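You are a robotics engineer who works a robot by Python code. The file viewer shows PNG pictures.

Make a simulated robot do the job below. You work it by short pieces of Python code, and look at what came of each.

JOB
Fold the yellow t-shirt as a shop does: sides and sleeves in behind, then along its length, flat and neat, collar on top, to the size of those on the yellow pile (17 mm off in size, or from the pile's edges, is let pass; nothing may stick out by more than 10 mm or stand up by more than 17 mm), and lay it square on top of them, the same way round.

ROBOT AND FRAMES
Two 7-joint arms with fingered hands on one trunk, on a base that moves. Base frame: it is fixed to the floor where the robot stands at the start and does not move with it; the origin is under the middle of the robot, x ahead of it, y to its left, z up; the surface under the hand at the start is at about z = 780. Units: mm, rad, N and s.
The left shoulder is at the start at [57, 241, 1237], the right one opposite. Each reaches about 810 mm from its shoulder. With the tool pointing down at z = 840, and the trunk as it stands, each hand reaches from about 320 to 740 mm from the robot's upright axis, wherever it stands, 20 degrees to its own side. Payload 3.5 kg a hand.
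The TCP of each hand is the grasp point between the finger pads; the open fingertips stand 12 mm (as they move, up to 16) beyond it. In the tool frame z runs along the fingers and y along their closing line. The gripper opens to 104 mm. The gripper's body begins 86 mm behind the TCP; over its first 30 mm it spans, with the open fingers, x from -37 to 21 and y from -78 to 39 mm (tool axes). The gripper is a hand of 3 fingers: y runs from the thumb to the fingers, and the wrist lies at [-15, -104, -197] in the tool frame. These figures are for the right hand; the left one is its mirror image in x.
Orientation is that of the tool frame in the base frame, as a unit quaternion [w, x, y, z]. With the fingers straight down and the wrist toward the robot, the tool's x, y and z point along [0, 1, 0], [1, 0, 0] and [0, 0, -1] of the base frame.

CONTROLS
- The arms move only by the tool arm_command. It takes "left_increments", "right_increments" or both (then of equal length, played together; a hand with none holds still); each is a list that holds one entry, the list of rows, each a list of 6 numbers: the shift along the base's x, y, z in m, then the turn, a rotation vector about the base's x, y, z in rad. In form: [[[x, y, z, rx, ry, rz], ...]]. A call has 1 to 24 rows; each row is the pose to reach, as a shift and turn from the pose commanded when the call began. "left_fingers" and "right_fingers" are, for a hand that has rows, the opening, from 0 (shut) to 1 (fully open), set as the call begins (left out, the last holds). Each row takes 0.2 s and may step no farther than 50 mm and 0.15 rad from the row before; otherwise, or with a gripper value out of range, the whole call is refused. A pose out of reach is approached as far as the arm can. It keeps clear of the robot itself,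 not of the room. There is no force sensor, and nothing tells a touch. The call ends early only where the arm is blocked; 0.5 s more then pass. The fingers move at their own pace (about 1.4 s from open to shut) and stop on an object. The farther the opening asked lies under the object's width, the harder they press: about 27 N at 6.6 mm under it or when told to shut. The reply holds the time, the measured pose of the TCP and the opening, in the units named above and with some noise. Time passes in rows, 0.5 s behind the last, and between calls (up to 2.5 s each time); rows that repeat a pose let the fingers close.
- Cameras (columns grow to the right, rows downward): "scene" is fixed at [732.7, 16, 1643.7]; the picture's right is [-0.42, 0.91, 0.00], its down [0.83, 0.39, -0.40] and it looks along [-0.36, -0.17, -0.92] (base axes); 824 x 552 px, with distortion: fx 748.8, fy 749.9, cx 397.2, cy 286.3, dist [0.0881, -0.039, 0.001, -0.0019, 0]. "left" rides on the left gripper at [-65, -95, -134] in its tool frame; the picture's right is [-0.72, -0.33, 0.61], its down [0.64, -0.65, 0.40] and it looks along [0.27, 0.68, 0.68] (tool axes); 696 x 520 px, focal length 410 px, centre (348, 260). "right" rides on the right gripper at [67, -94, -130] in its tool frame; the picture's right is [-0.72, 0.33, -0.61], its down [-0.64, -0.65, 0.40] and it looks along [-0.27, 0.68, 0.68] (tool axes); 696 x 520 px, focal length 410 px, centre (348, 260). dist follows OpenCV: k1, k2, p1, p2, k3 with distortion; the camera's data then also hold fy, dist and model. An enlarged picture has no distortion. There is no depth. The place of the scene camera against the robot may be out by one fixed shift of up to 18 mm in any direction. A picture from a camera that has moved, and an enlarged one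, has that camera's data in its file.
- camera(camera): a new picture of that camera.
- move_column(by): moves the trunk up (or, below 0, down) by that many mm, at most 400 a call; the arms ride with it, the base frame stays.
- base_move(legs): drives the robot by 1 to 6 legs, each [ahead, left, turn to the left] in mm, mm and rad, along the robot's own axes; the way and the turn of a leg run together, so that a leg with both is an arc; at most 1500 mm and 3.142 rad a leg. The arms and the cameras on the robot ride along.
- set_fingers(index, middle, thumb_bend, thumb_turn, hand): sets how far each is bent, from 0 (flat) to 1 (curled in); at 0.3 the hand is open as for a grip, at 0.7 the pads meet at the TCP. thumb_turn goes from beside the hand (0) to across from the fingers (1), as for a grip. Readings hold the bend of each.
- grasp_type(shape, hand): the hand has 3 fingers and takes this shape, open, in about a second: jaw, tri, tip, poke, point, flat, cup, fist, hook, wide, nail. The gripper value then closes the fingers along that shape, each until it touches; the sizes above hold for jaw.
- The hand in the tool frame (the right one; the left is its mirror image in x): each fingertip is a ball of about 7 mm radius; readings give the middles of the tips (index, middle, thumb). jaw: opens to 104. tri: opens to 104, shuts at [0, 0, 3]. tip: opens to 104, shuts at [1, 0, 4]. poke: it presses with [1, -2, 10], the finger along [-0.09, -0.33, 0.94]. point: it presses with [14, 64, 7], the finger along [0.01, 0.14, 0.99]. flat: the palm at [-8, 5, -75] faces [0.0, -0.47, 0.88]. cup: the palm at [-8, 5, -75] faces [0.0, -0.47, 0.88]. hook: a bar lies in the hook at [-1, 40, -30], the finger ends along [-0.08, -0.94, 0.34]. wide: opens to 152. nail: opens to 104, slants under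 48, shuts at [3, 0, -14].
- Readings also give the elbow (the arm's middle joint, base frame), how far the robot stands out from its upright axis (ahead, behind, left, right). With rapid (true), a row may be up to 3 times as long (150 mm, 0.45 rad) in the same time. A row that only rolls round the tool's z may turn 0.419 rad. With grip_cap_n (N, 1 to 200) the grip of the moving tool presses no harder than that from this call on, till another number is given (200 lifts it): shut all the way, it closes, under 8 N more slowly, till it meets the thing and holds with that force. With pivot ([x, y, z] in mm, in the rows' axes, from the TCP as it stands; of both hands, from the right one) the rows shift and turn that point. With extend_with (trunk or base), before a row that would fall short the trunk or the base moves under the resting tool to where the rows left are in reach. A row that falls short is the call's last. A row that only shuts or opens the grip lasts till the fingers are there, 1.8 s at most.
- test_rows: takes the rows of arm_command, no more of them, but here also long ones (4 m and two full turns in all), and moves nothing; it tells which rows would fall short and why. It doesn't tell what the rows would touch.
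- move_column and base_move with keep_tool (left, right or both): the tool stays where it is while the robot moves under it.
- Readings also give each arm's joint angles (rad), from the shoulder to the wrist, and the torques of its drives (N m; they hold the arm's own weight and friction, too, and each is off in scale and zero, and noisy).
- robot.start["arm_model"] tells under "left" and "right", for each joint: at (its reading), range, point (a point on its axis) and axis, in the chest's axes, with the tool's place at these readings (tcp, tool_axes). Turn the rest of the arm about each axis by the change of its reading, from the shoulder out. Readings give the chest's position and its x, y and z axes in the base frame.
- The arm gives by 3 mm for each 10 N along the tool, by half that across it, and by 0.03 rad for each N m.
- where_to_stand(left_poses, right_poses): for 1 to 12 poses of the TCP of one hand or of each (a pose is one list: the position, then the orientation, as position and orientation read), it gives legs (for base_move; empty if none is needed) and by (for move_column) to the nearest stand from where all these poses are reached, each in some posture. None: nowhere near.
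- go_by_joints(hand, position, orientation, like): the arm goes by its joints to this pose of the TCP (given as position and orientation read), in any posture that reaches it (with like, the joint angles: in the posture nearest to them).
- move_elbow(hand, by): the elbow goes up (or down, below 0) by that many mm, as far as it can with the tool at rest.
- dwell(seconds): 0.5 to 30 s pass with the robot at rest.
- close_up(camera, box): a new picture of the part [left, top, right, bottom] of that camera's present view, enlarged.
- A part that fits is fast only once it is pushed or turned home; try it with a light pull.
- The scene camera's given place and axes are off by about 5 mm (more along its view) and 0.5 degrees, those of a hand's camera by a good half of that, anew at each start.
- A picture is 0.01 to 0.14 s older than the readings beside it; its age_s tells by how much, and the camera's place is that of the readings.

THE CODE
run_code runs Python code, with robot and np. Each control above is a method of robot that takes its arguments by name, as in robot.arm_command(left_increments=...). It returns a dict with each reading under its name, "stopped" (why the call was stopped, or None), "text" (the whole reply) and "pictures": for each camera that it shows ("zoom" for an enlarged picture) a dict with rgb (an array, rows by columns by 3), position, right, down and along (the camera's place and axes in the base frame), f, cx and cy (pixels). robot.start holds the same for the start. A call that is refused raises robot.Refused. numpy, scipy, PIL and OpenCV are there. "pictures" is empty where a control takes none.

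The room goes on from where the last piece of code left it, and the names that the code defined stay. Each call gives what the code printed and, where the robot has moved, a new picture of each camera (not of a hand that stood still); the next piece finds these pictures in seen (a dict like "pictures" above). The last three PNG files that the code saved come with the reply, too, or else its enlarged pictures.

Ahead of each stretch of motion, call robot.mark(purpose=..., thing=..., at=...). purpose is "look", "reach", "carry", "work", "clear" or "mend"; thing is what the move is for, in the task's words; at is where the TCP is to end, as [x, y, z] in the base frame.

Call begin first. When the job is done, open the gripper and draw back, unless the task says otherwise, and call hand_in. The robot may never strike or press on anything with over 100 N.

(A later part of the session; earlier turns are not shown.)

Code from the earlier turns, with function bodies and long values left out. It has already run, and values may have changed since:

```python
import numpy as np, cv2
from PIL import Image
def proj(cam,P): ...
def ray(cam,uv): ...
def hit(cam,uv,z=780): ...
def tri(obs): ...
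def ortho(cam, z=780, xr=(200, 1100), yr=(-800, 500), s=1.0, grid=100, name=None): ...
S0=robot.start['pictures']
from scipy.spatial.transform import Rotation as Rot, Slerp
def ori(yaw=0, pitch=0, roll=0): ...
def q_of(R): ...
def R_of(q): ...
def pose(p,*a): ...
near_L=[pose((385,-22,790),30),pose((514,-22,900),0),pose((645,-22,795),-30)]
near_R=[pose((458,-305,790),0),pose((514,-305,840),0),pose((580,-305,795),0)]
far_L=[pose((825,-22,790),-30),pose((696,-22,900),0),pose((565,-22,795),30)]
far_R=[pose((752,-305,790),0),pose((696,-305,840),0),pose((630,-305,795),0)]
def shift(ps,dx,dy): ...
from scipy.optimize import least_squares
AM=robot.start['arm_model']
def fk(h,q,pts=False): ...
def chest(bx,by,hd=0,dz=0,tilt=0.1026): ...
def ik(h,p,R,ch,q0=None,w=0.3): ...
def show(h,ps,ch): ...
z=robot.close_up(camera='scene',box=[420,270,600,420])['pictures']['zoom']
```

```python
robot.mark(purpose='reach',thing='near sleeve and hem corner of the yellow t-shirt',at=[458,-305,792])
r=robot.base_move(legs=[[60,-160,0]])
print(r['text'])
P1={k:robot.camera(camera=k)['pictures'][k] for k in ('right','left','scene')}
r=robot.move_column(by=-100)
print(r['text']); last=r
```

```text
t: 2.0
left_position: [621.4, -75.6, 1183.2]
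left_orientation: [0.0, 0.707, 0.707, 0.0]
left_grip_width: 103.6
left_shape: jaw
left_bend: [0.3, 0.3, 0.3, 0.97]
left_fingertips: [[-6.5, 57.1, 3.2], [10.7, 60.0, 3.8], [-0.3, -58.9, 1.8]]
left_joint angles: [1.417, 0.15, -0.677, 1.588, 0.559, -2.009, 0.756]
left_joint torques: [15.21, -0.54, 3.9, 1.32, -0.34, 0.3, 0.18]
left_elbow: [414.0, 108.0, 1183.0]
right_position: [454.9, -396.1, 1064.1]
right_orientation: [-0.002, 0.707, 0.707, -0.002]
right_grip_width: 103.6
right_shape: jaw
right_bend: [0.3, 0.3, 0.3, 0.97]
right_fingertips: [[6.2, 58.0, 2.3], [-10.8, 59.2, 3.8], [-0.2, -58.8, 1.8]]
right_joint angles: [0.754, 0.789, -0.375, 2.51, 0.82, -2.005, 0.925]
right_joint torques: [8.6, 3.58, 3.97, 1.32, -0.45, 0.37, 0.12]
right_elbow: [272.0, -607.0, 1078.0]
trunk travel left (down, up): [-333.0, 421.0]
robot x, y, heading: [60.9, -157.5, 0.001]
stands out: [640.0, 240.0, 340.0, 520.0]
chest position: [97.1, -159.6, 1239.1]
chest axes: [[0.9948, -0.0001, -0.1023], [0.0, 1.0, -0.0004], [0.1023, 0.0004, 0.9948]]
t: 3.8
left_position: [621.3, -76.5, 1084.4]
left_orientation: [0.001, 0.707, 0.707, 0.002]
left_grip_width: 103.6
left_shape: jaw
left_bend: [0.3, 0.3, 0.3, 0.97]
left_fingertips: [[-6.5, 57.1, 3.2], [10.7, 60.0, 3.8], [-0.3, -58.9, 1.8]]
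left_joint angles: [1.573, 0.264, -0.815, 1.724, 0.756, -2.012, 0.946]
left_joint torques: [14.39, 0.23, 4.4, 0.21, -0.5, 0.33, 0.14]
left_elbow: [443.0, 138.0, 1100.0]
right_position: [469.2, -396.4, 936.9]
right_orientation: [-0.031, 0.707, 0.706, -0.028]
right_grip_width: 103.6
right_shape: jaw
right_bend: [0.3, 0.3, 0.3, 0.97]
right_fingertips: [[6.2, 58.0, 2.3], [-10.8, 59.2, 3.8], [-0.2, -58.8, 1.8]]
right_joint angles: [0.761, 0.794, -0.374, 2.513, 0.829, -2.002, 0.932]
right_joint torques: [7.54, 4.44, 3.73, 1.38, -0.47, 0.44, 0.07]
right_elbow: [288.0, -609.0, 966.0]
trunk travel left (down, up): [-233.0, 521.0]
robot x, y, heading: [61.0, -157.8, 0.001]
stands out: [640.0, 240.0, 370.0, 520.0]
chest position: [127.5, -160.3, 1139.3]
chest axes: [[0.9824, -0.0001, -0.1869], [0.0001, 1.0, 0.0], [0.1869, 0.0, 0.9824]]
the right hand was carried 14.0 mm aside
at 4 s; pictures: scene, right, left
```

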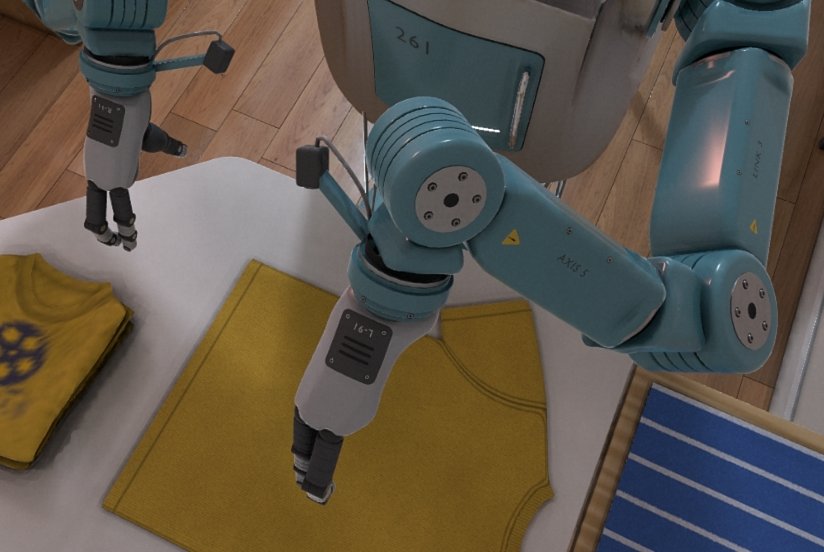

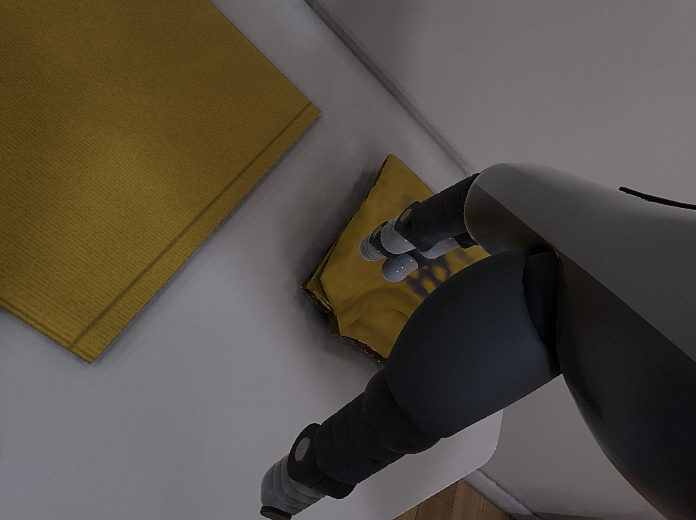

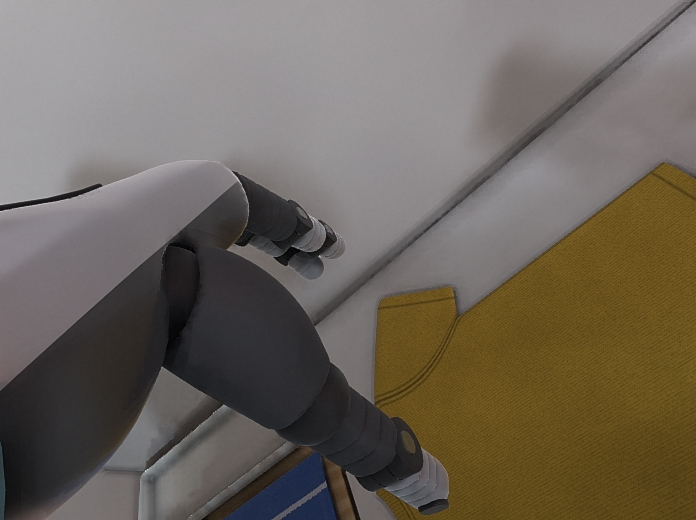

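```python
from scipy.interpolate import PchipInterpolator, CubicSpline
H=('left','right')
cmd={}
def sync(r,hands=H):
    for h in hands: cmd[h]=(np.array(r[h+'_position'],float),R_of(r[h+'_orientation']))
sync(last)
def chest_now(r=None):
    r=r or last
    return np.array(r['chest position'],float),np.array(r['chest axes'],float).T
def path(h,wps,n,ease=True,ts=None):
    # wps: list of (p,R); smooth curve from the commanded pose through them, n rows
    P=np.array([cmd[h][0]]+[np.array(w[0],float) for w in wps]); Rs=[cmd[h][1]]+[w[1] for w in wps]
    if ts is None:
        d=np.array([max(np.linalg.norm(P[i+1]-P[i]),200*(Rs[i+1]*Rs[i].inv()).magnitude(),1e-3) for i in range(len(P)-1)])
        ts=np.r_[0,np.cumsum(d)]/d.sum()
    u=np.arange(1,n+1)/n
    if ease: u=0.45*u+0.55*(0.5-0.5*np.cos(np.pi*u))
    u=np.clip(u,0,1)
    pp=PchipInterpolator(ts,P)(u); rr=Slerp(ts,Rot.concatenate(Rs))(u)
    return [(pp[i],rr[i]) for i in range(n)]
def rows(h,ps):
    p0,Rr=cmd[h]
    return [[[float(v) for v in np.r_[(np.array(p)-p0)/1000,(R*Rr.inv()).as_rotvec()]] for p,R in ps]]
def steps(h,ps):
    a=[cmd[h]]+list(ps)
    return max(np.linalg.norm(np.array(a[i+1][0])-a[i][0]) for i in range(len(ps))),max((a[i+1][1]*a[i][1].inv()).magnitude() for i in range(len(ps)))
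def test(**pp):
    for h in pp: print(h,'max step',np.round(steps(h,pp[h]),3))
    print(robot.test_rows(**{h+'_increments':rows(h,pp[h]) for h in pp})['text'])
def rep(r=None):
    r=r or last
    print('t',r['t'],'stopped',r['stopped'],'chest',r['chest position'])
    for h in H:
        p=np.array(r[h+'_position']);R=R_of(r[h+'_orientation'])
        tips=p+R.apply(np.array(r[h+'_fingertips']))
        print(h,p,'dev',np.round(p-cmd[h][0],1),np.round((R*cmd[h][1].inv()).as_rotvec(),3),'w',r[h+'_grip_width'],'bend',r[h+'_bend'])
        print('   tips',np.round(tips,1).tolist(),'q',r[h+'_joint angles'],'tau',r[h+'_joint torques'],'elbow',r[h+'_elbow'])
    extra=[l for l in r['text'].split('\n') if not l.startswith(('left_','right_','t:','trunk travel','robot x','stands out','chest'))]
    if extra: print(extra)
def go(lf=None,rf=None,cap=None,**pp):
    global last
    kw={h+'_increments':rows(h,pp[h]) for h in pp}
    if lf is not None: kw['left_fingers']=lf
    if rf is not None: kw['right_fingers']=rf
    if cap is not None: kw['grip_cap_n']=cap
    last=robot.arm_command(**kw)
    for h in pp: cmd[h]=(np.array(pp[h][-1][0],float),pp[h][-1][1])
    rep(); return last
def snap(*ks): return {k:robot.camera(camera=k)['pictures'][k] for k in (ks or ('scene','left','right'))}
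P2=snap()
# sleeve end and hem corner, in more detail
a=ortho(S0['scene'],z=783,xr=(320,540),yr=(-120,140),s=3,grid=20)
b=ortho(P2['right'],z=783,xr=(400,620),yr=(-360,-200),s=3,grid=20)
c=ortho(S0['scene'],z=783,xr=(400,620),yr=(-360,-200),s=3,grid=20)
Image.fromarray(np.hstack([a,b,c])).save('a.png')
Image.fromarray(np.hstack([ortho(P1['right'],z=815,xr=(500,820),yr=(-640,-360),s=2.5,grid=20),ortho(P2['right'],z=815,xr=(500,820),yr=(-640,-360),s=2.5,grid=20)])).save('b.png')
pl=path('left',[((450,-35,930),ori(15)),((392,-22,825),ori(28))],12)
pr=path('right',[((464,-325,870),ori(0)),((464,-305,825),ori(0))],12)
test(left=pl,right=pr)
show('left',[pose((392,-22,825),28),pose((392,-22,795),28)],chest_now())
```

```text
left max step [38.167  0.063]
right max step [1.5767e+01 1.4000e-02]
left hand would fall short: row 8, 9, 10, 11, 12 (row 8: joint 4, 6 at its end (1 is at the shoulder); short by 12.0 mm and 0.017 rad; the last pose is in reach with the trunk moved by 50.0 mm; with extend_with the robot looks for a place from which the rows are in reach)
right hand would fall short: row 2, 3, 4, 5, 6, 7 (row 2: joint 4, 6 at its end (1 is at the shoulder); short by 10.0 mm and 0.017 rad; another posture of the arm reaches the last pose; with extend_with the robot looks for a place from which the rows are in reach)
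left fingertips at the last pose, as now bent (base frame): [[446.0, 0.0, 821.0], [439.0, 16.0, 820.0], [340.0, -49.0, 822.0]]
right fingertips at the last pose, as now bent (base frame): [[522.0, -299.0, 820.0], [523.0, -316.0, 819.0], [405.0, -305.0, 822.0]]
   left [392. -22. 825.] err 3.5 [ 1.72  0.36 -2.1   2.51  0.85 -1.89  2.71] elbow [ 437.  163. 1109.] d_sw 235
   left [392. -22. 795.] err 0.0 [ 1.56  0.41 -2.09  2.47  0.67 -1.94  2.63] elbow [ 425.  178. 1064.] d_sw 246
at 4 s; pictures: scene, a.png, b.png
```

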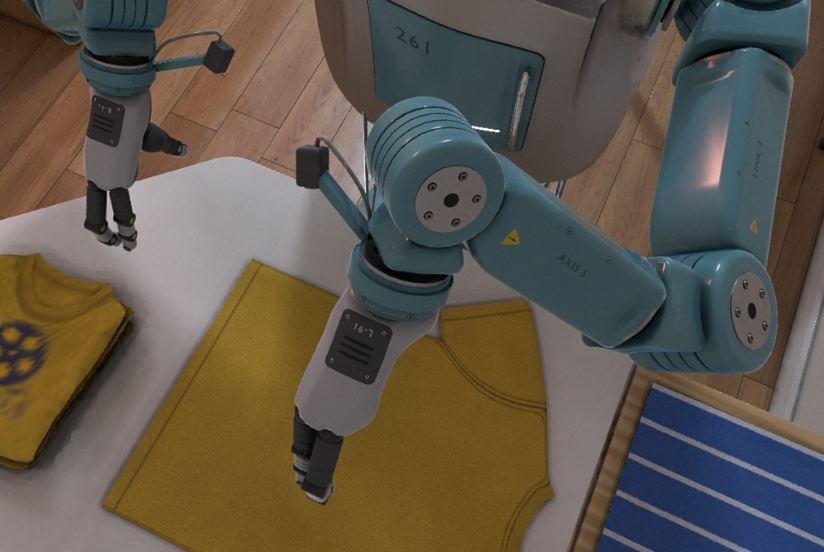

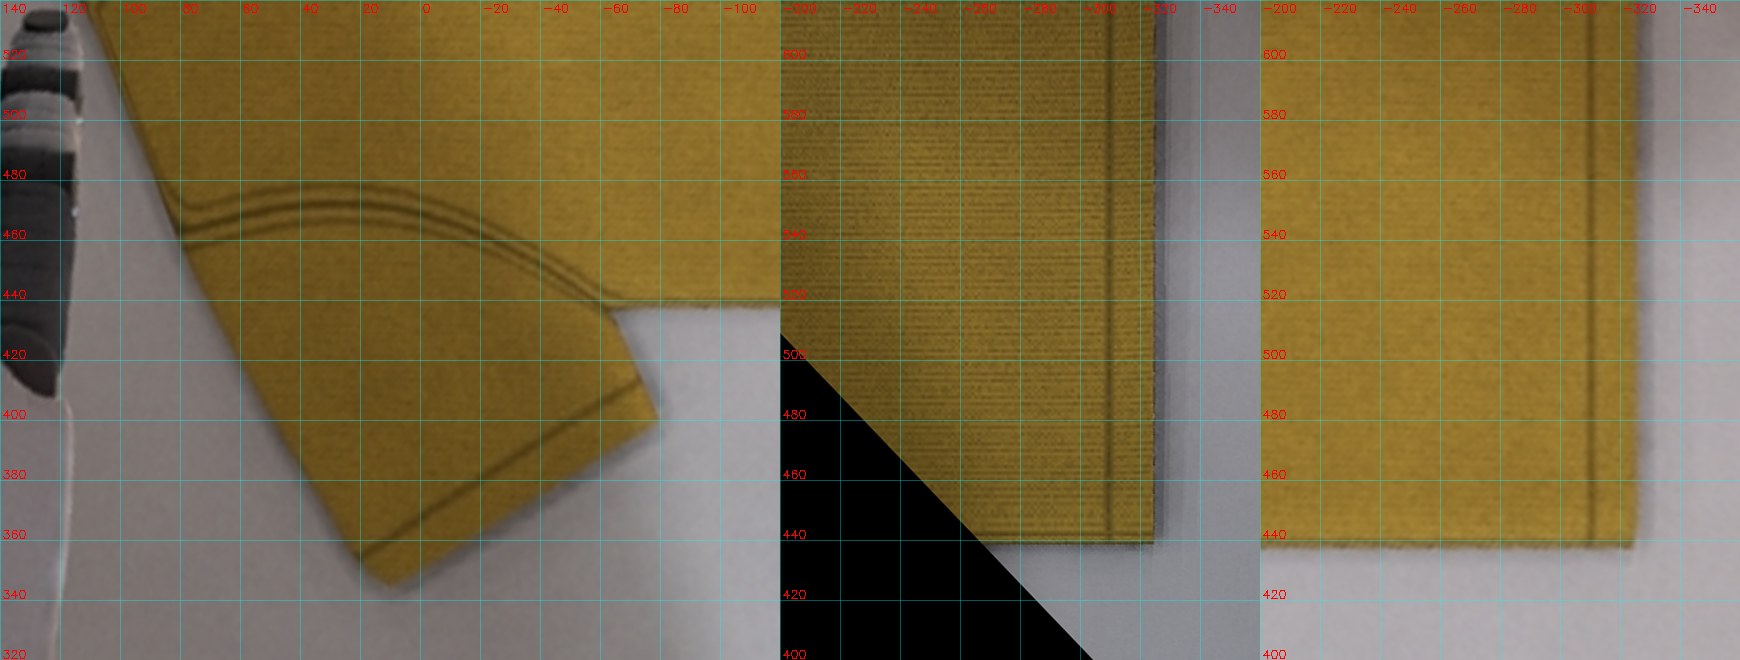

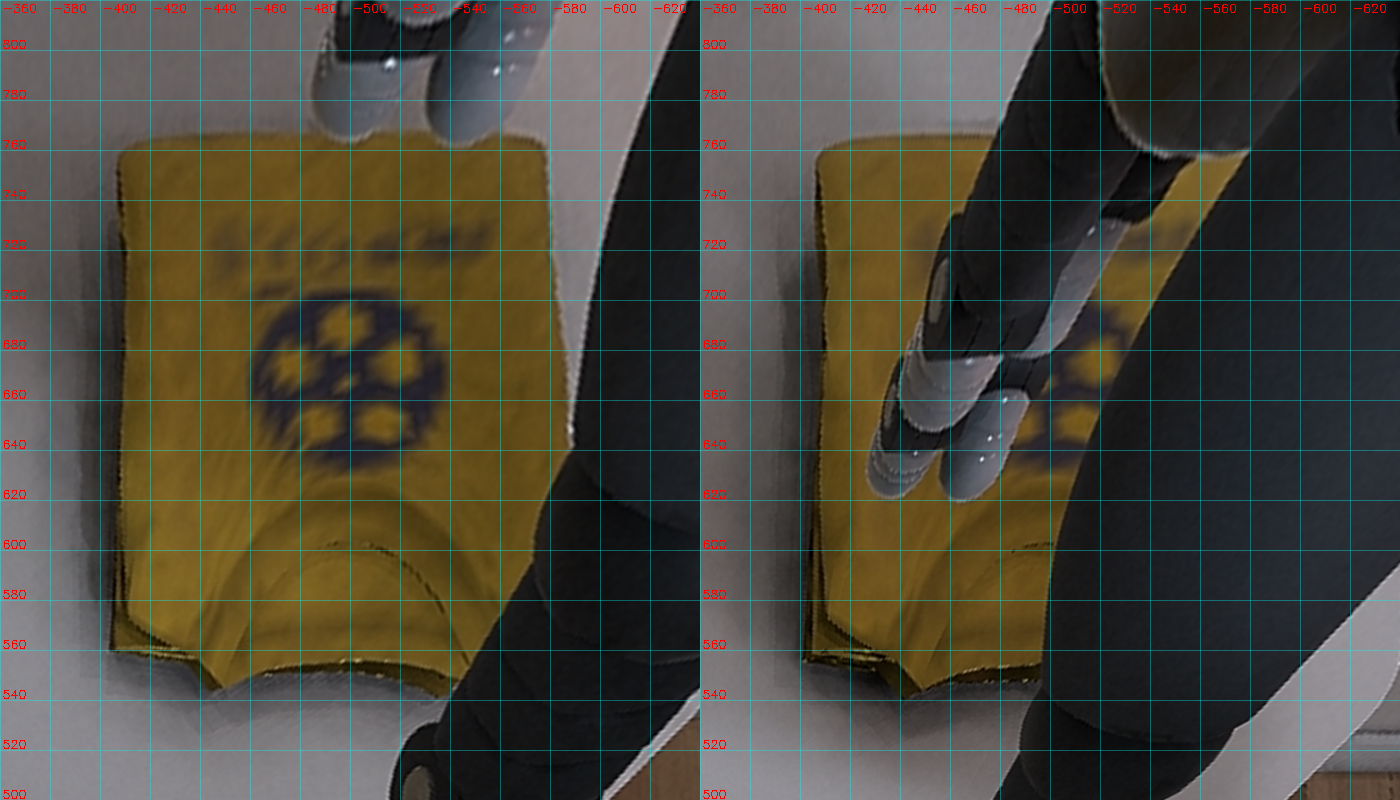

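```python
last=robot.move_column(by=55); sync(last); rep()
pl=path('left',[((455,-35,920),ori(18)),((394,-22,822),ori(28))],12)
pr=path('right',[((470,-330,885),ori(0)),((465,-305,822),ori(0))],12)
test(left=pl,right=pr)
```

```text
t 5.1 stopped None chest [110.7, -160.3, 1193.6]
left [ 622.3  -76.4 1137. ] dev [0. 0. 0.] [0. 0. 0.] w 103.6 bend [0.3, 0.3, 0.3, 0.97]
   tips [[679.4, -82.9, 1133.8], [682.3, -65.7, 1133.2], [563.4, -76.7, 1135.2]] q [1.482, 0.204, -0.744, 1.646, 0.651, -2.009, 0.841] tau [15.29, -0.47, 4.48, 1.32, -0.32, 0.18, 0.21] elbow [426.0, 122.0, 1144.0]
right [ 470.2 -396.6  989.9] dev [0. 0. 0.] [0. 0. 0.] w 103.6 bend [0.3, 0.3, 0.3, 0.97]
   tips [[527.8, -390.4, 982.6], [528.9, -407.4, 981.0], [411.5, -396.8, 993.2]] q [0.745, 0.794, -0.414, 2.445, 0.815, -1.962, 0.908] tau [8.82, 3.61, 4.55, 2.2, -0.28, 0.28, 0.15] elbow [277.0, -608.0, 1026.0]
left max step [42.709  0.056]
right max step [2.0799e+01 1.5000e-02]
every row is in reach
left fingertips at the last pose, as now bent (base frame): [[447.0, 0.0, 820.0], [440.0, 16.0, 819.0], [341.0, -49.0, 821.0]]
right fingertips at the last pose, as now bent (base frame): [[522.0, -299.0, 820.0], [523.0, -316.0, 819.0], [405.0, -305.0, 821.0]]
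at 5 s; pictures: scene, right, left
```

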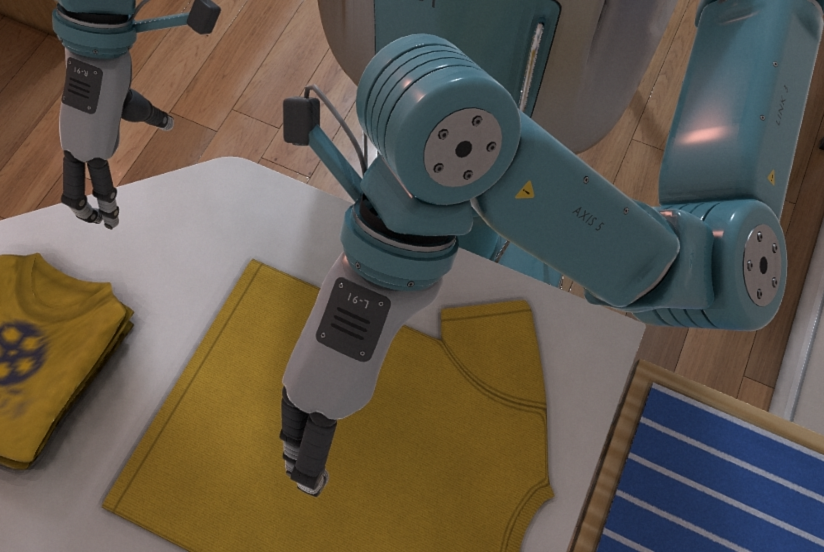

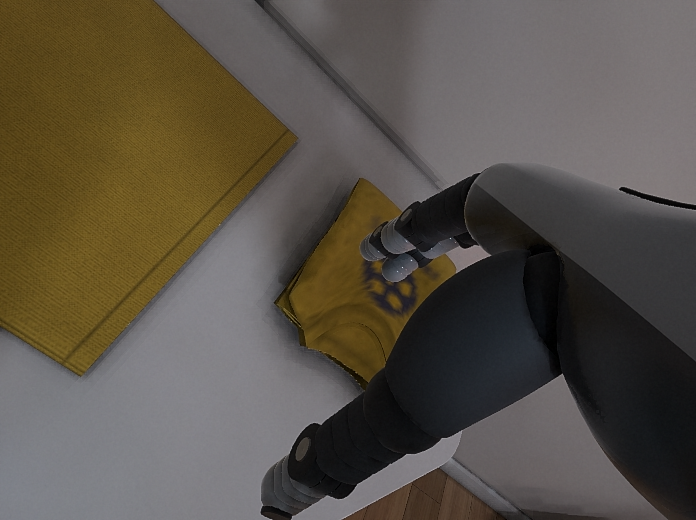

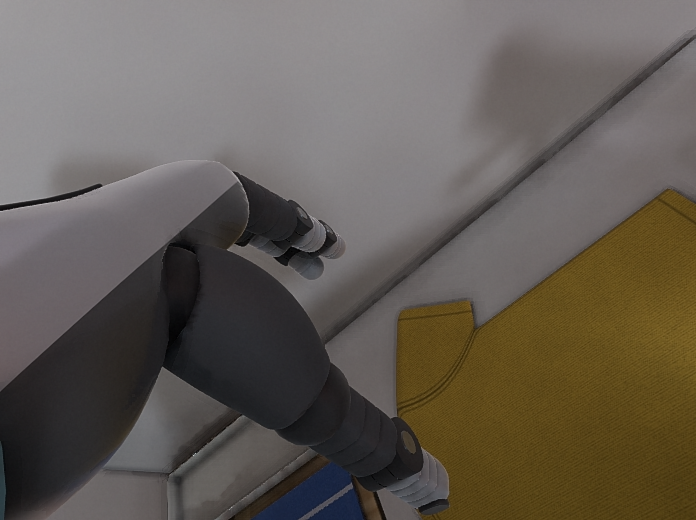

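```python
P3=dict(seen)
robot.mark(purpose='reach',thing='near sleeve and hem corner of the yellow t-shirt',at=[392,-19,797])
pl=path('left',[((452,-32,915),ori(19)),((392,-19,816),ori(30))],12)
pr=path('right',[((470,-330,880),ori(0)),((466,-305,816),ori(0))],12)
go(left=pl,right=pr,lf=0.31,rf=0.31)
print(last['left_fingertips'],last['right_fingertips'])
```

```text
t 7.9 stopped None chest [109.7, -160.4, 1194.1]
left [390.8 -19.4 817.3] dev [-1.2 -0.4  1.3] [-0.006  0.001 -0.003] w 31.7 bend [0.58, 0.58, 0.58, 1.0]
   tips [[414.3, -12.8, 812.4], [405.0, 1.3, 812.6], [370.0, -31.4, 814.8]] q [1.136, 0.553, -1.817, 2.353, 0.37, -2.005, 2.288] tau [9.97, 0.75, 3.92, 2.48, -0.38, -0.43, 0.14] elbow [354.0, 215.0, 1039.0]
right [ 465.1 -304.9  816.7] dev [-0.9  0.1  0.7] [ 0.     0.003 -0.003] w 31.5 bend [0.58, 0.58, 0.58, 1.0]
   tips [[487.3, -298.4, 811.7], [488.0, -316.2, 812.2], [441.3, -305.2, 813.7]] q [0.508, 0.649, -0.955, 2.25, 0.117, -1.562, 1.089] tau [6.65, 2.09, 3.79, 4.36, -0.55, 0.39, 0.15] elbow [237.0, -565.0, 960.0]
["left joints allow a turn about the tool's z of: [1.92, -0.524]", "right joints allow a turn about the tool's z of: [0.873, -4.363]"]
[[-6.0, 23.7, 4.8], [10.9, 22.6, 4.6], [0.0, -24.0, 2.6]] [[6.6, 22.2, 4.9], [-11.2, 22.9, 4.4], [-0.4, -23.8, 3.1]]
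at 8 s; pictures: scene, right, left
```

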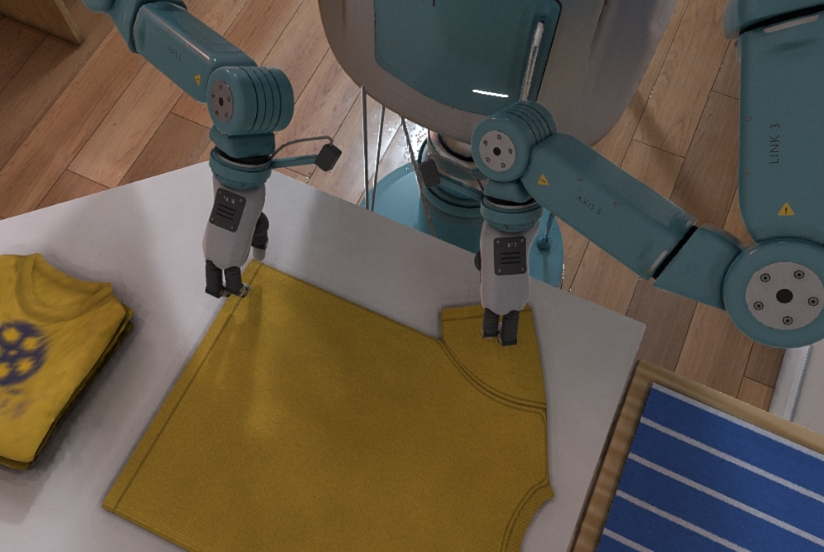

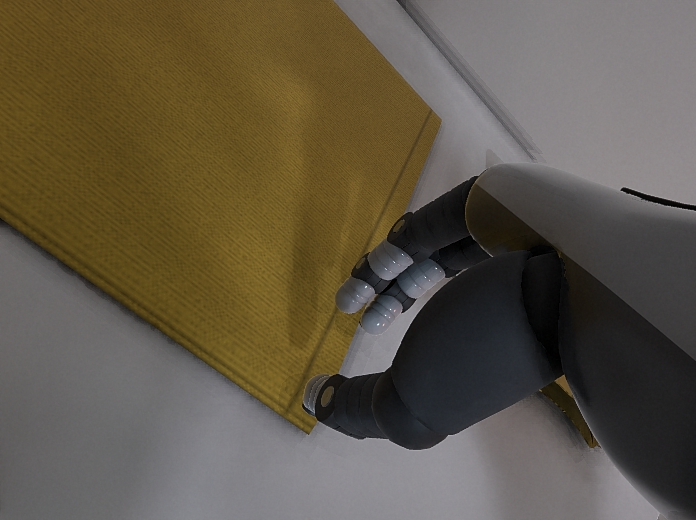

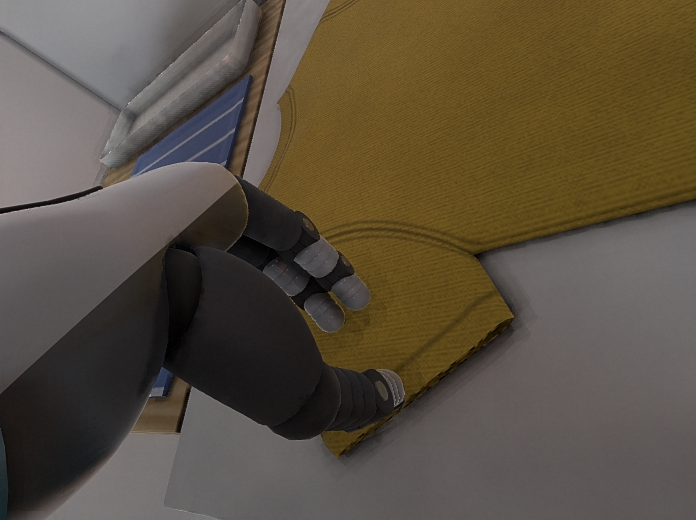

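```python
P4=dict(seen)
zl=robot.close_up(camera='left',box=[300,270,560,470])['pictures']['zoom']
zr=robot.close_up(camera='right',box=[200,290,420,460])['pictures']['zoom']
Image.fromarray(np.hstack([zl['rgb'],zr['rgb']])).save('a.png')
ims=[]
for cam,xr,yr in ((P4['left'],(320,480),(-120,60)),(S0['scene'],(320,480),(-120,60)),(P4['right'],(400,560),(-360,-180))):
    ims.append(ortho(cam,z=784,xr=xr,yr=yr,s=3.2,grid=20))
Image.fromarray(np.hstack(ims)).save('b.png')
```

```text
at 8 s; pictures: a.png, b.png
```

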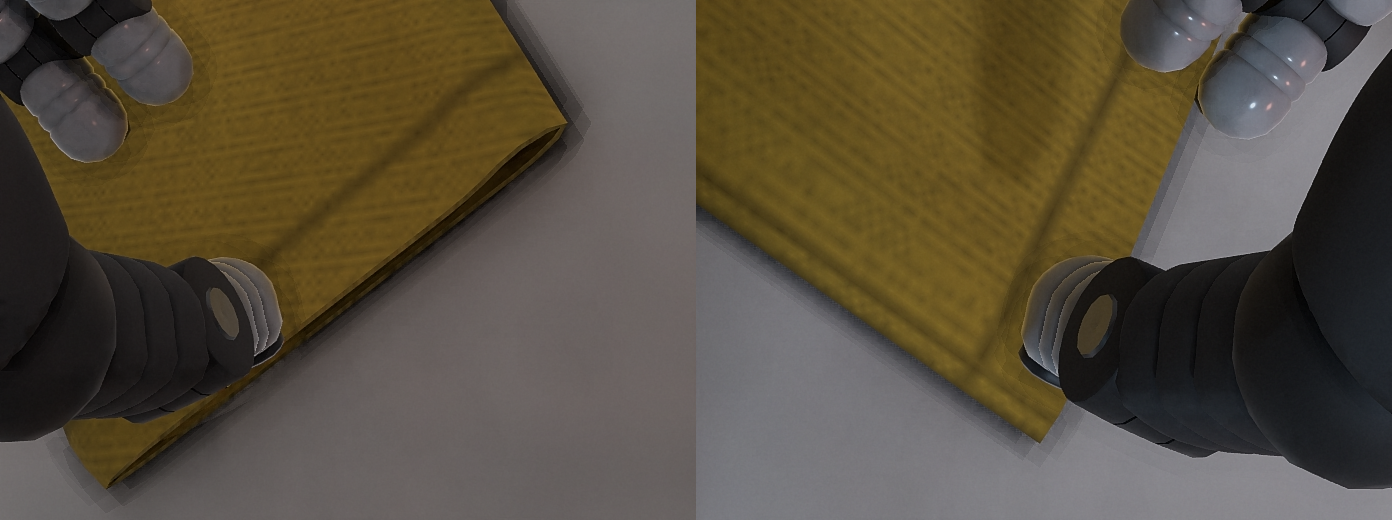

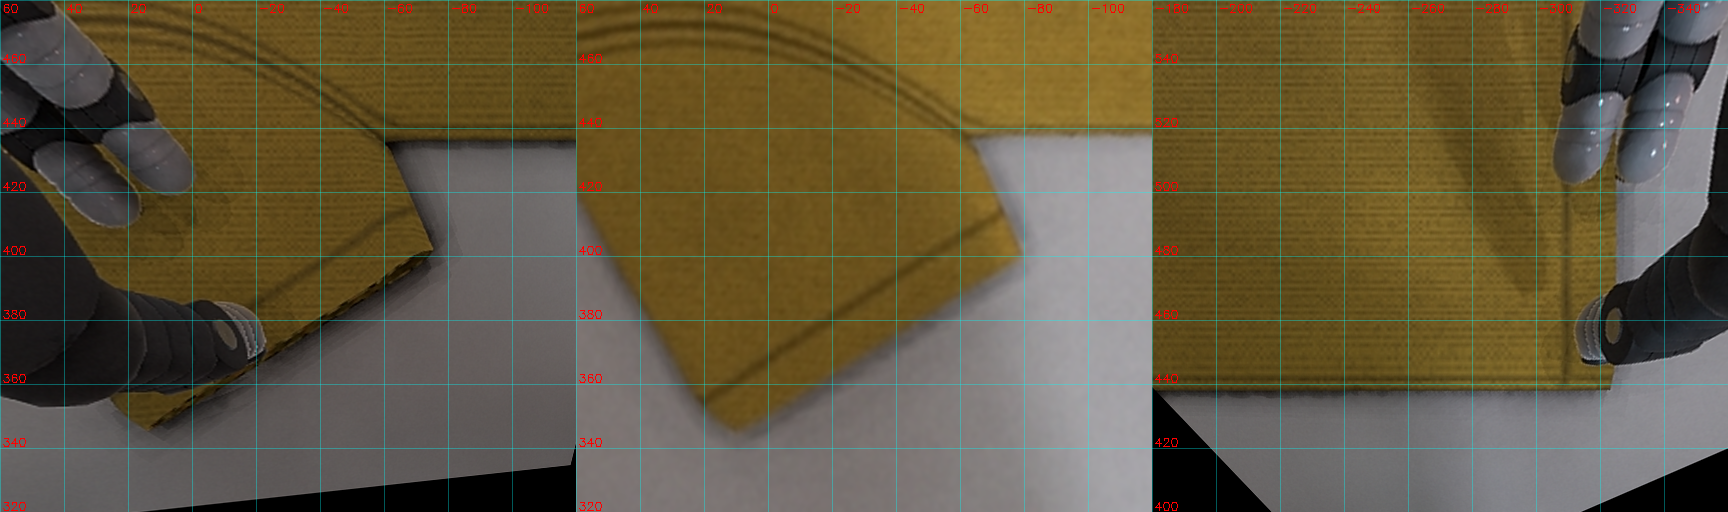

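```python
pl=path('left',[((393,-18.5,791),ori(30,2.5))],4)
pr=path('right',[((466,-304,791.5),ori(0,2.0))],4)
test(left=pl,right=pr)
go(left=pl,right=pr)
```

```text
left max step [7.682 0.013]
right max step [7.527 0.011]
every row is in reach
left fingertips at the last pose, as now bent (base frame): [[415.0, -12.0, 789.0], [407.0, 3.0, 789.0], [372.0, -30.0, 788.0]]
right fingertips at the last pose, as now bent (base frame): [[488.0, -298.0, 789.0], [488.0, -315.0, 789.0], [441.0, -304.0, 788.0]]
t 9.2 stopped None chest [109.5, -160.3, 1194.1]
left [392.1 -18.7 793.1] dev [-0.9 -0.2  2.1] [-0.001  0.002  0.004] w 31.9 bend [0.58, 0.58, 0.57, 1.0]
   tips [[415.7, -11.9, 789.3], [406.3, 2.2, 789.4], [371.5, -30.7, 789.5]] q [1.094, 0.525, -1.873, 2.278, 0.278, -1.993, 2.304] tau [9.11, 1.02, 3.09, 2.09, -0.19, -0.3, 0.13] elbow [349.0, 208.0, 1026.0]
right [ 465.3 -303.9  793.1] dev [-0.7  0.1  1.6] [-0.001  0.002 -0.003] w 31.7 bend [0.58, 0.58, 0.58, 1.0]
   tips [[487.7, -297.4, 788.9], [488.3, -315.2, 789.5], [441.6, -304.2, 789.2]] q [0.457, 0.651, -0.986, 2.199, 0.019, -1.471, 1.115] tau [6.31, 3.01, 3.5, 3.72, -0.34, 0.13, 0.04] elbow [225.0, -564.0, 955.0]
["left joints allow a turn about the tool's z of: [1.92, -0.524]", "right joints allow a turn about the tool's z of: [1.047, -4.538]"]
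at 9 s; pictures: scene, right, left
```

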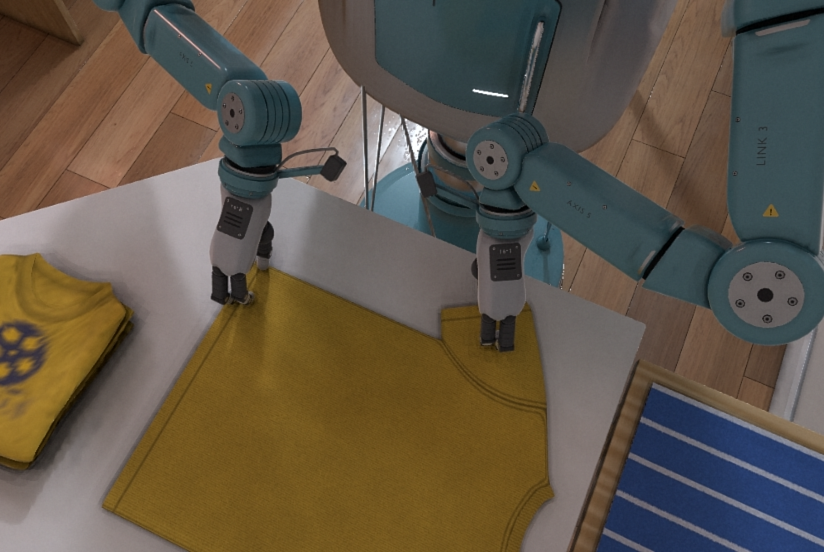

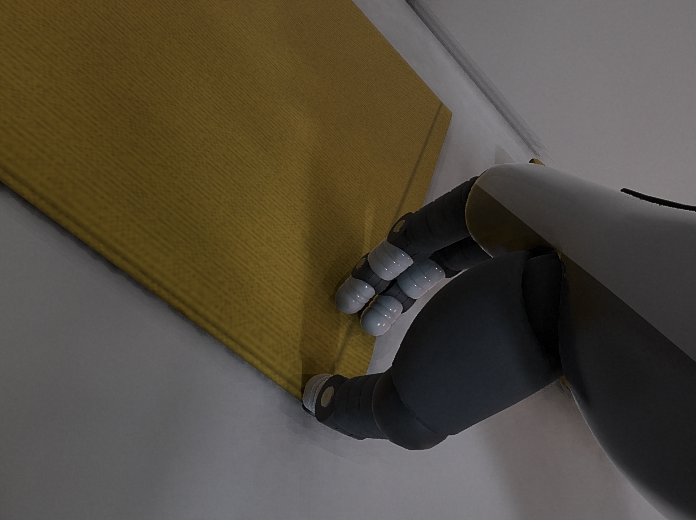

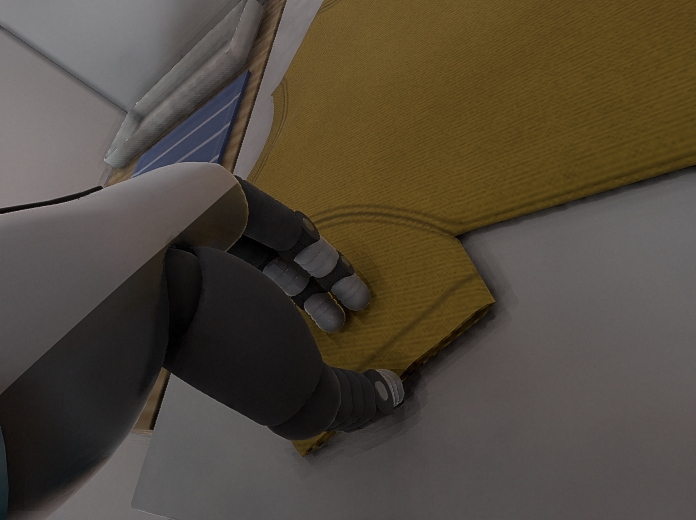

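```python
def fwd(yaw): return np.array([np.cos(np.radians(yaw)),np.sin(np.radians(yaw)),0])
dn=np.array([0,0,-1.])
def pinch_rows(h,d,down,n=6,prof=(0.25,0.5,0.75,1,1,1)):
    p,R=cmd[h]
    return [(p+np.array(d)*a+dn*down*min(1,2*a),R) for a in prof]
go(left=pinch_rows('left',fwd(30)*11,1.5),right=pinch_rows('right',fwd(0)*11,1.5),lf=0,rf=0,cap=6)
zl=robot.close_up(camera='left',box=[260,240,520,440])['pictures']['zoom']
zr=robot.close_up(camera='right',box=[200,250,460,450])['pictures']['zoom']
Image.fromarray(np.hstack([zl['rgb'],zr['rgb']])).save('a.png')
```

```text
t 11.0 stopped None chest [109.3, -160.2, 1194.1]
left [402.3 -12.9 793.8] dev [-0.2  0.1  4.3] [-0.001 -0.002  0.004] w 0.0 bend [0.7, 0.71, 0.7, 1.0]
   tips [[407.1, -18.2, 789.9], [400.0, -2.2, 789.8], [393.3, -18.1, 788.9]] q [1.108, 0.552, -1.862, 2.269, 0.279, -1.96, 2.281] tau [7.63, 0.5, 2.08, 1.61, 0.13, 0.05, 0.1] elbow [349.0, 215.0, 1031.0]
right [ 476.6 -304.3  793.9] dev [-0.4 -0.3  3.9] [-0.001 -0.    -0.003] w 0.0 bend [0.7, 0.71, 0.7, 1.0]
   tips [[478.8, -297.3, 789.8], [480.4, -315.2, 790.4], [464.5, -303.2, 789.3]] q [0.478, 0.641, -0.976, 2.168, 0.038, -1.459, 1.1] tau [4.83, 2.48, 2.48, 2.74, -0.19, 0.07, 0.05] elbow [230.0, -562.0, 955.0]
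["left joints allow a turn about the tool's z of: [1.92, -0.524]", "right joints allow a turn about the tool's z of: [1.222, -4.363]"]
at 11 s; pictures: scene, right, left, a.png
```

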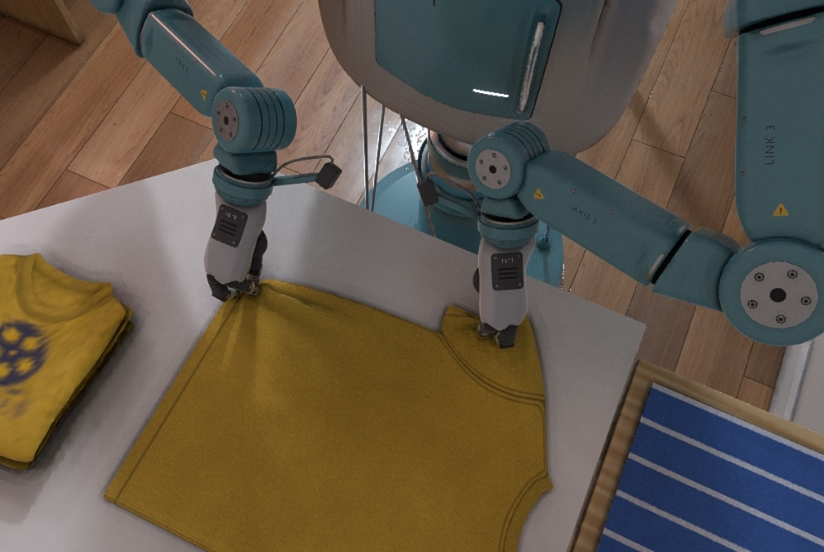

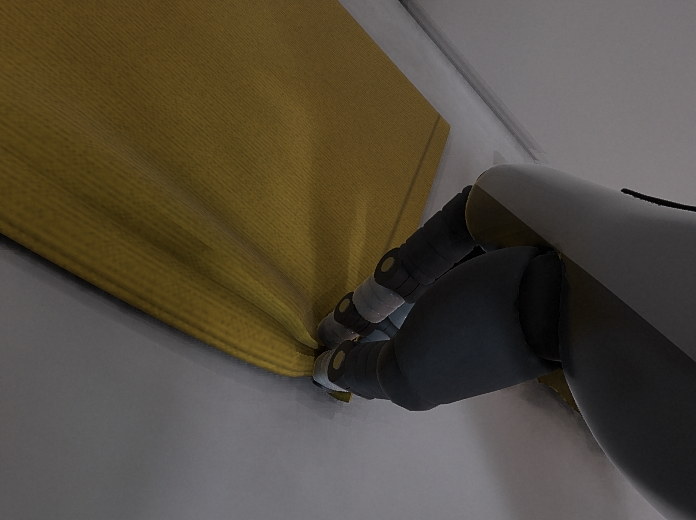

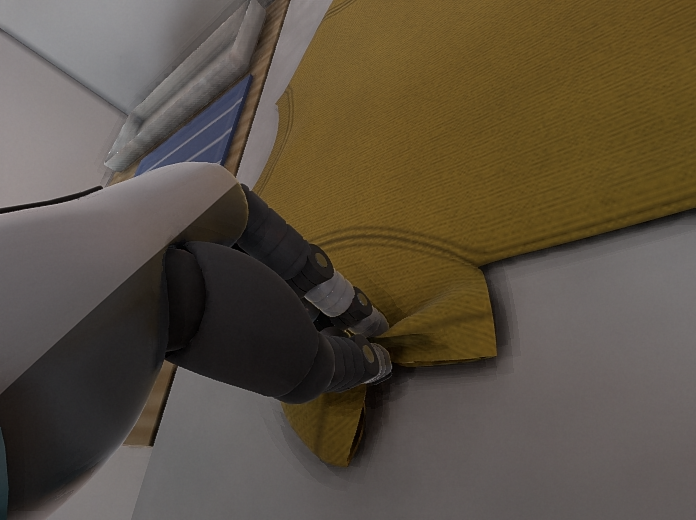

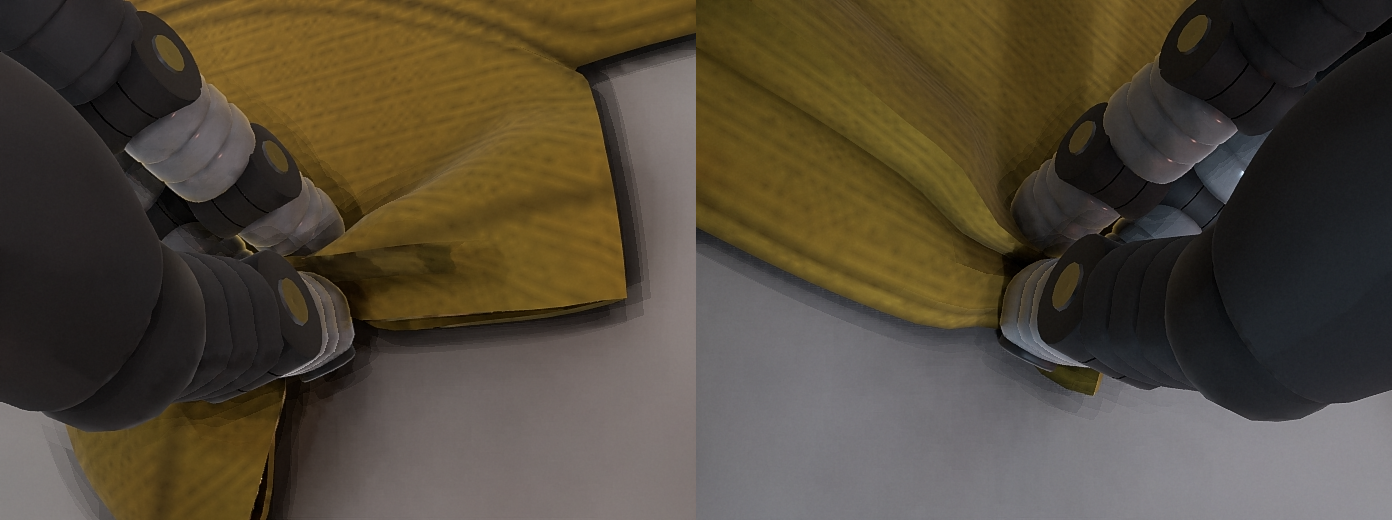

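```python
P5=dict(seen)
def O(cam,z=784,xr=(320,900),yr=(-380,160),s=1.5,grid=50): return ortho(cam,z=z,xr=xr,yr=yr,s=s,grid=grid)
def save(name,*ims): Image.fromarray(np.hstack(ims)).save(name)
save('a.png',O(P5['scene'],s=2,grid=20))
save('b.png',O(P5['left']),O(P5['right']))
def ymask(im):
    hsv=cv2.cvtColor(im,cv2.COLOR_RGB2HSV)
    return (hsv[...,0]>14)&(hsv[...,0]<34)&(hsv[...,1]>140)&(hsv[...,2]>35)
def edges(cam,z=784,ys=(),xs=(),xr=(320,900),yr=(-390,160)):
    m=ymask(ortho(cam,z=z,xr=xr,yr=yr,s=2,grid=0))
    m=cv2.morphologyEx(m.astype(np.uint8),cv2.MORPH_OPEN,np.ones((3,3)))>0
    for y in ys:
        i=np.where(m[:,int((yr[1]-y)*2)])[0]
        if len(i): print(' y',y,'x from',xr[1]-i.max()/2,'to',xr[1]-i.min()/2,'w',(i.max()-i.min())/2)
    for x in xs:
        i=np.where(m[int((xr[1]-x)*2)])[0]
        if len(i): print(' x',x,'y from',yr[1]-i.max()/2,'to',yr[1]-i.min()/2,'l',(i.max()-i.min())/2)
for P in (S0,P5):
    print('--'); edges(P['scene'],ys=(-310,-250,-200,-150,-100),xs=(520,540,550,560,600,700,750))
```

```text
--
 y -310 x from 439.5 to 767.5 w 328.0
 y -250 x from 439.5 to 768.0 w 328.5
 y -200 x from 439.5 to 763.0 w 323.5
 y -150 x from 440.0 to 740.5 w 300.5
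 y -100 x from 439.5 to 718.0 w 278.5
 x 520 y from -323.5 to 103.0 l 426.5
 x 540 y from -323.5 to 112.5 l 436.0
 x 550 y from -323.5 to 121.0 l 444.5
 x 560 y from -323.5 to 115.0 l 438.5
 x 600 y from -324.0 to 106.0 l 430.0
 x 700 y from -324.0 to -60.5 l 263.5
 x 750 y from -324.0 to -170.5 l 153.5
--
 y -310 x from 483.0 to 759.0 w 276.0
 y -250 x from 446.0 to 759.5 w 313.5
 y -200 x from 438.5 to 760.0 w 321.5
 y -150 x from 434.0 to 740.5 w 306.5
 y -100 x from 431.5 to 718.0 w 286.5
 x 520 y from -326.0 to 101.5 l 427.5
 x 540 y from -326.0 to 115.0 l 441.0
 x 550 y from -326.5 to 111.5 l 438.0
 x 560 y from -326.5 to 107.5 l 434.0
 x 600 y from -327.0 to 102.0 l 429.0
 x 700 y from -327.5 to -61.0 l 266.5
 x 750 y from -327.5 to -170.5 l 157.0
at 11 s; pictures: a.png, b.png
```

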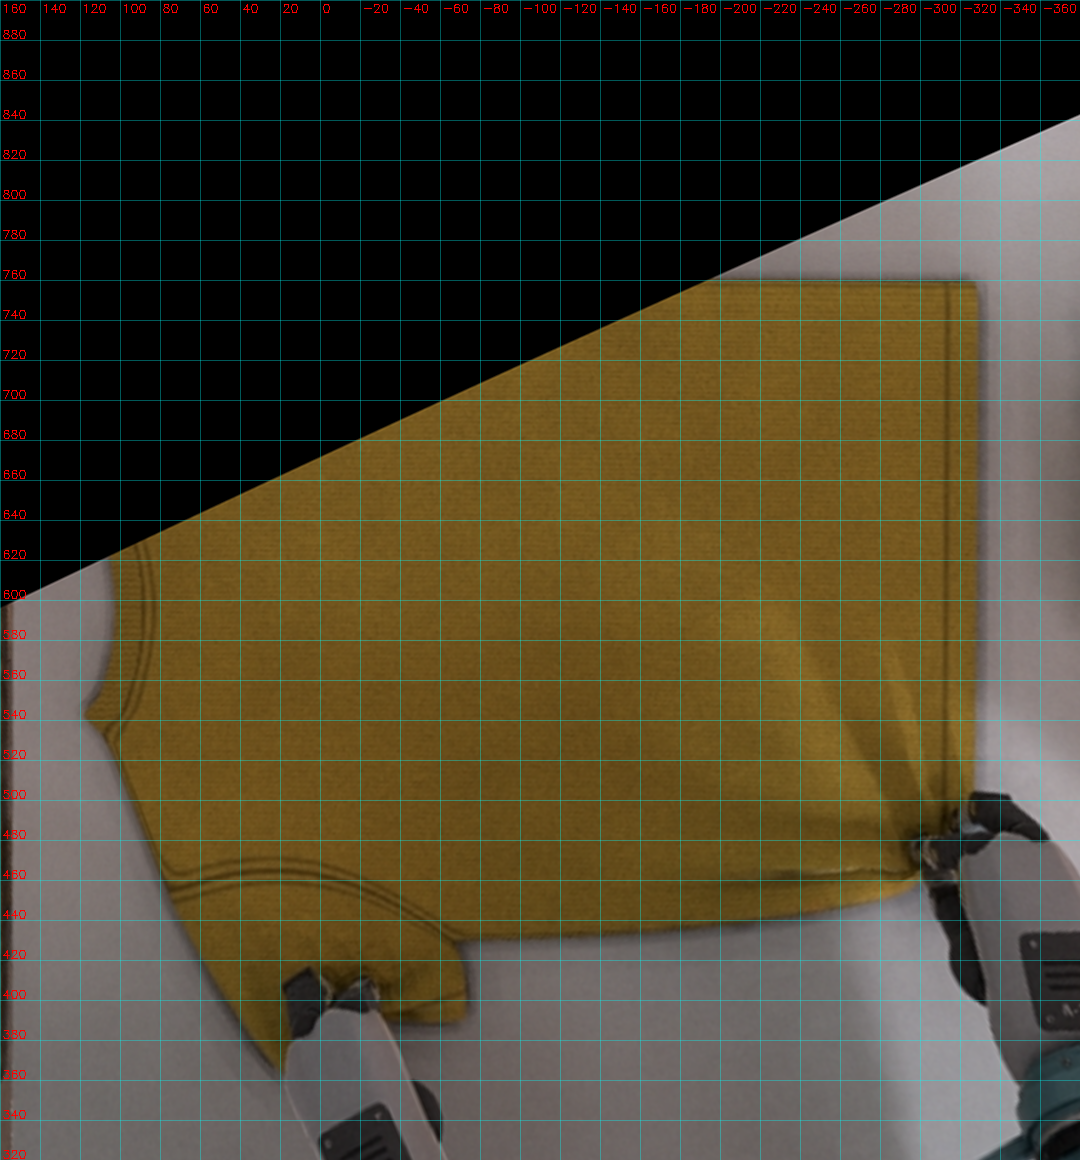

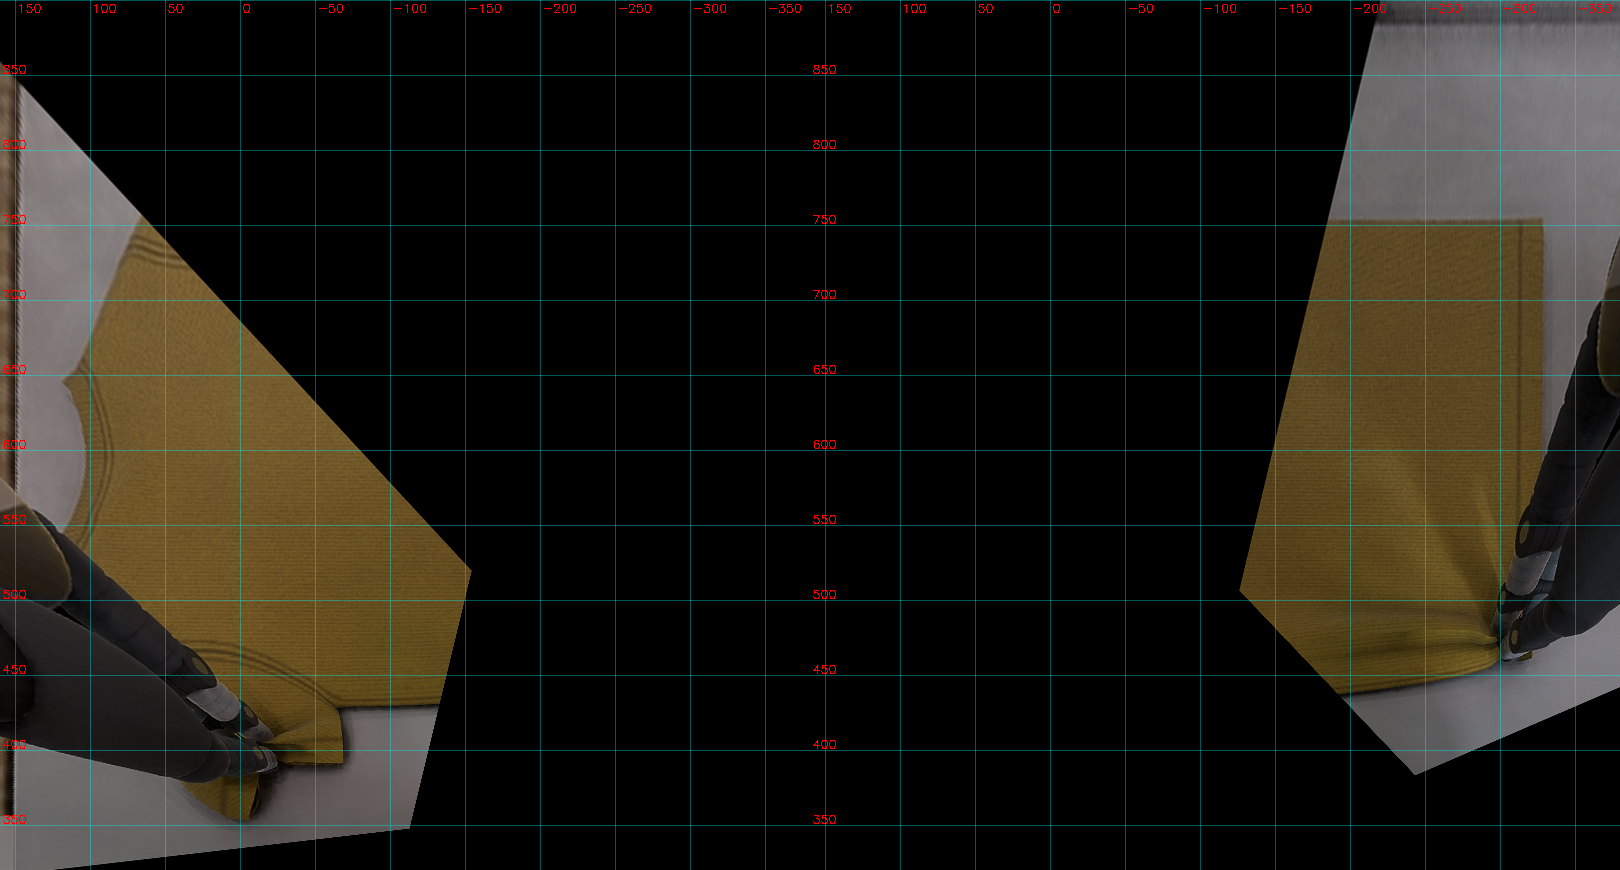

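```python
robot.mark(purpose='work',thing='near side and sleeve of the yellow t-shirt, folded in',at=[606,-14,803])
pl=path('left',[((410,-13,822),ori(24,2)),((450,-14,864),ori(13,1)),((508,-15,884),ori(0,0))],8)
pr=path('right',[((478,-304,803),ori(0,2)),((490,-304,816),ori(0,1)),((508,-304,823),ori(0,0))],8)
test(left=pl,right=pr)
go(left=pl,right=pr,cap=15)
```

```text
left max step [26.16   0.086]
right max step [8.615e+00 8.000e-03]
every row is in reach
left fingertips at the last pose, as now bent (base frame): [[509.0, -22.0, 881.0], [509.0, -4.0, 881.0], [496.0, -15.0, 881.0]]
right fingertips at the last pose, as now bent (base frame): [[508.0, -297.0, 821.0], [510.0, -315.0, 819.0], [495.0, -304.0, 819.0]]
t 13.6 stopped None chest [109.7, -160.4, 1194.7]
left [507.4 -15.  885.4] dev [-0.6  0.   1.4] [ 0.001  0.001 -0.003] w 0.0 bend [0.7, 0.71, 0.7, 1.0]
   tips [[507.2, -24.5, 882.7], [508.4, -5.0, 881.3], [498.7, -15.3, 881.1]] q [1.494, 0.775, -1.754, 2.239, 0.586, -1.403, 1.614] tau [12.14, 0.9, 5.45, 1.07, -0.55, -0.18, 0.14] elbow [358.0, 271.0, 1137.0]
right [ 507.3 -303.9  824. ] dev [-0.7  0.1  1. ] [ 0.001  0.004 -0.003] w 0.0 bend [0.71, 0.71, 0.7, 1.0]
   tips [[509.4, -297.7, 820.7], [510.0, -313.6, 819.9], [503.9, -306.1, 821.8]] q [0.59, 0.599, -0.911, 2.126, 0.192, -1.527, 1.023] tau [8.03, 2.29, 4.26, 4.41, -0.51, 0.39, 0.14] elbow [260.0, -552.0, 964.0]
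["left joints allow a turn about the tool's z of: [1.047, -1.571]", "right joints allow a turn about the tool's z of: [0.698, -4.189]"]
at 14 s; pictures: scene, right, left
```

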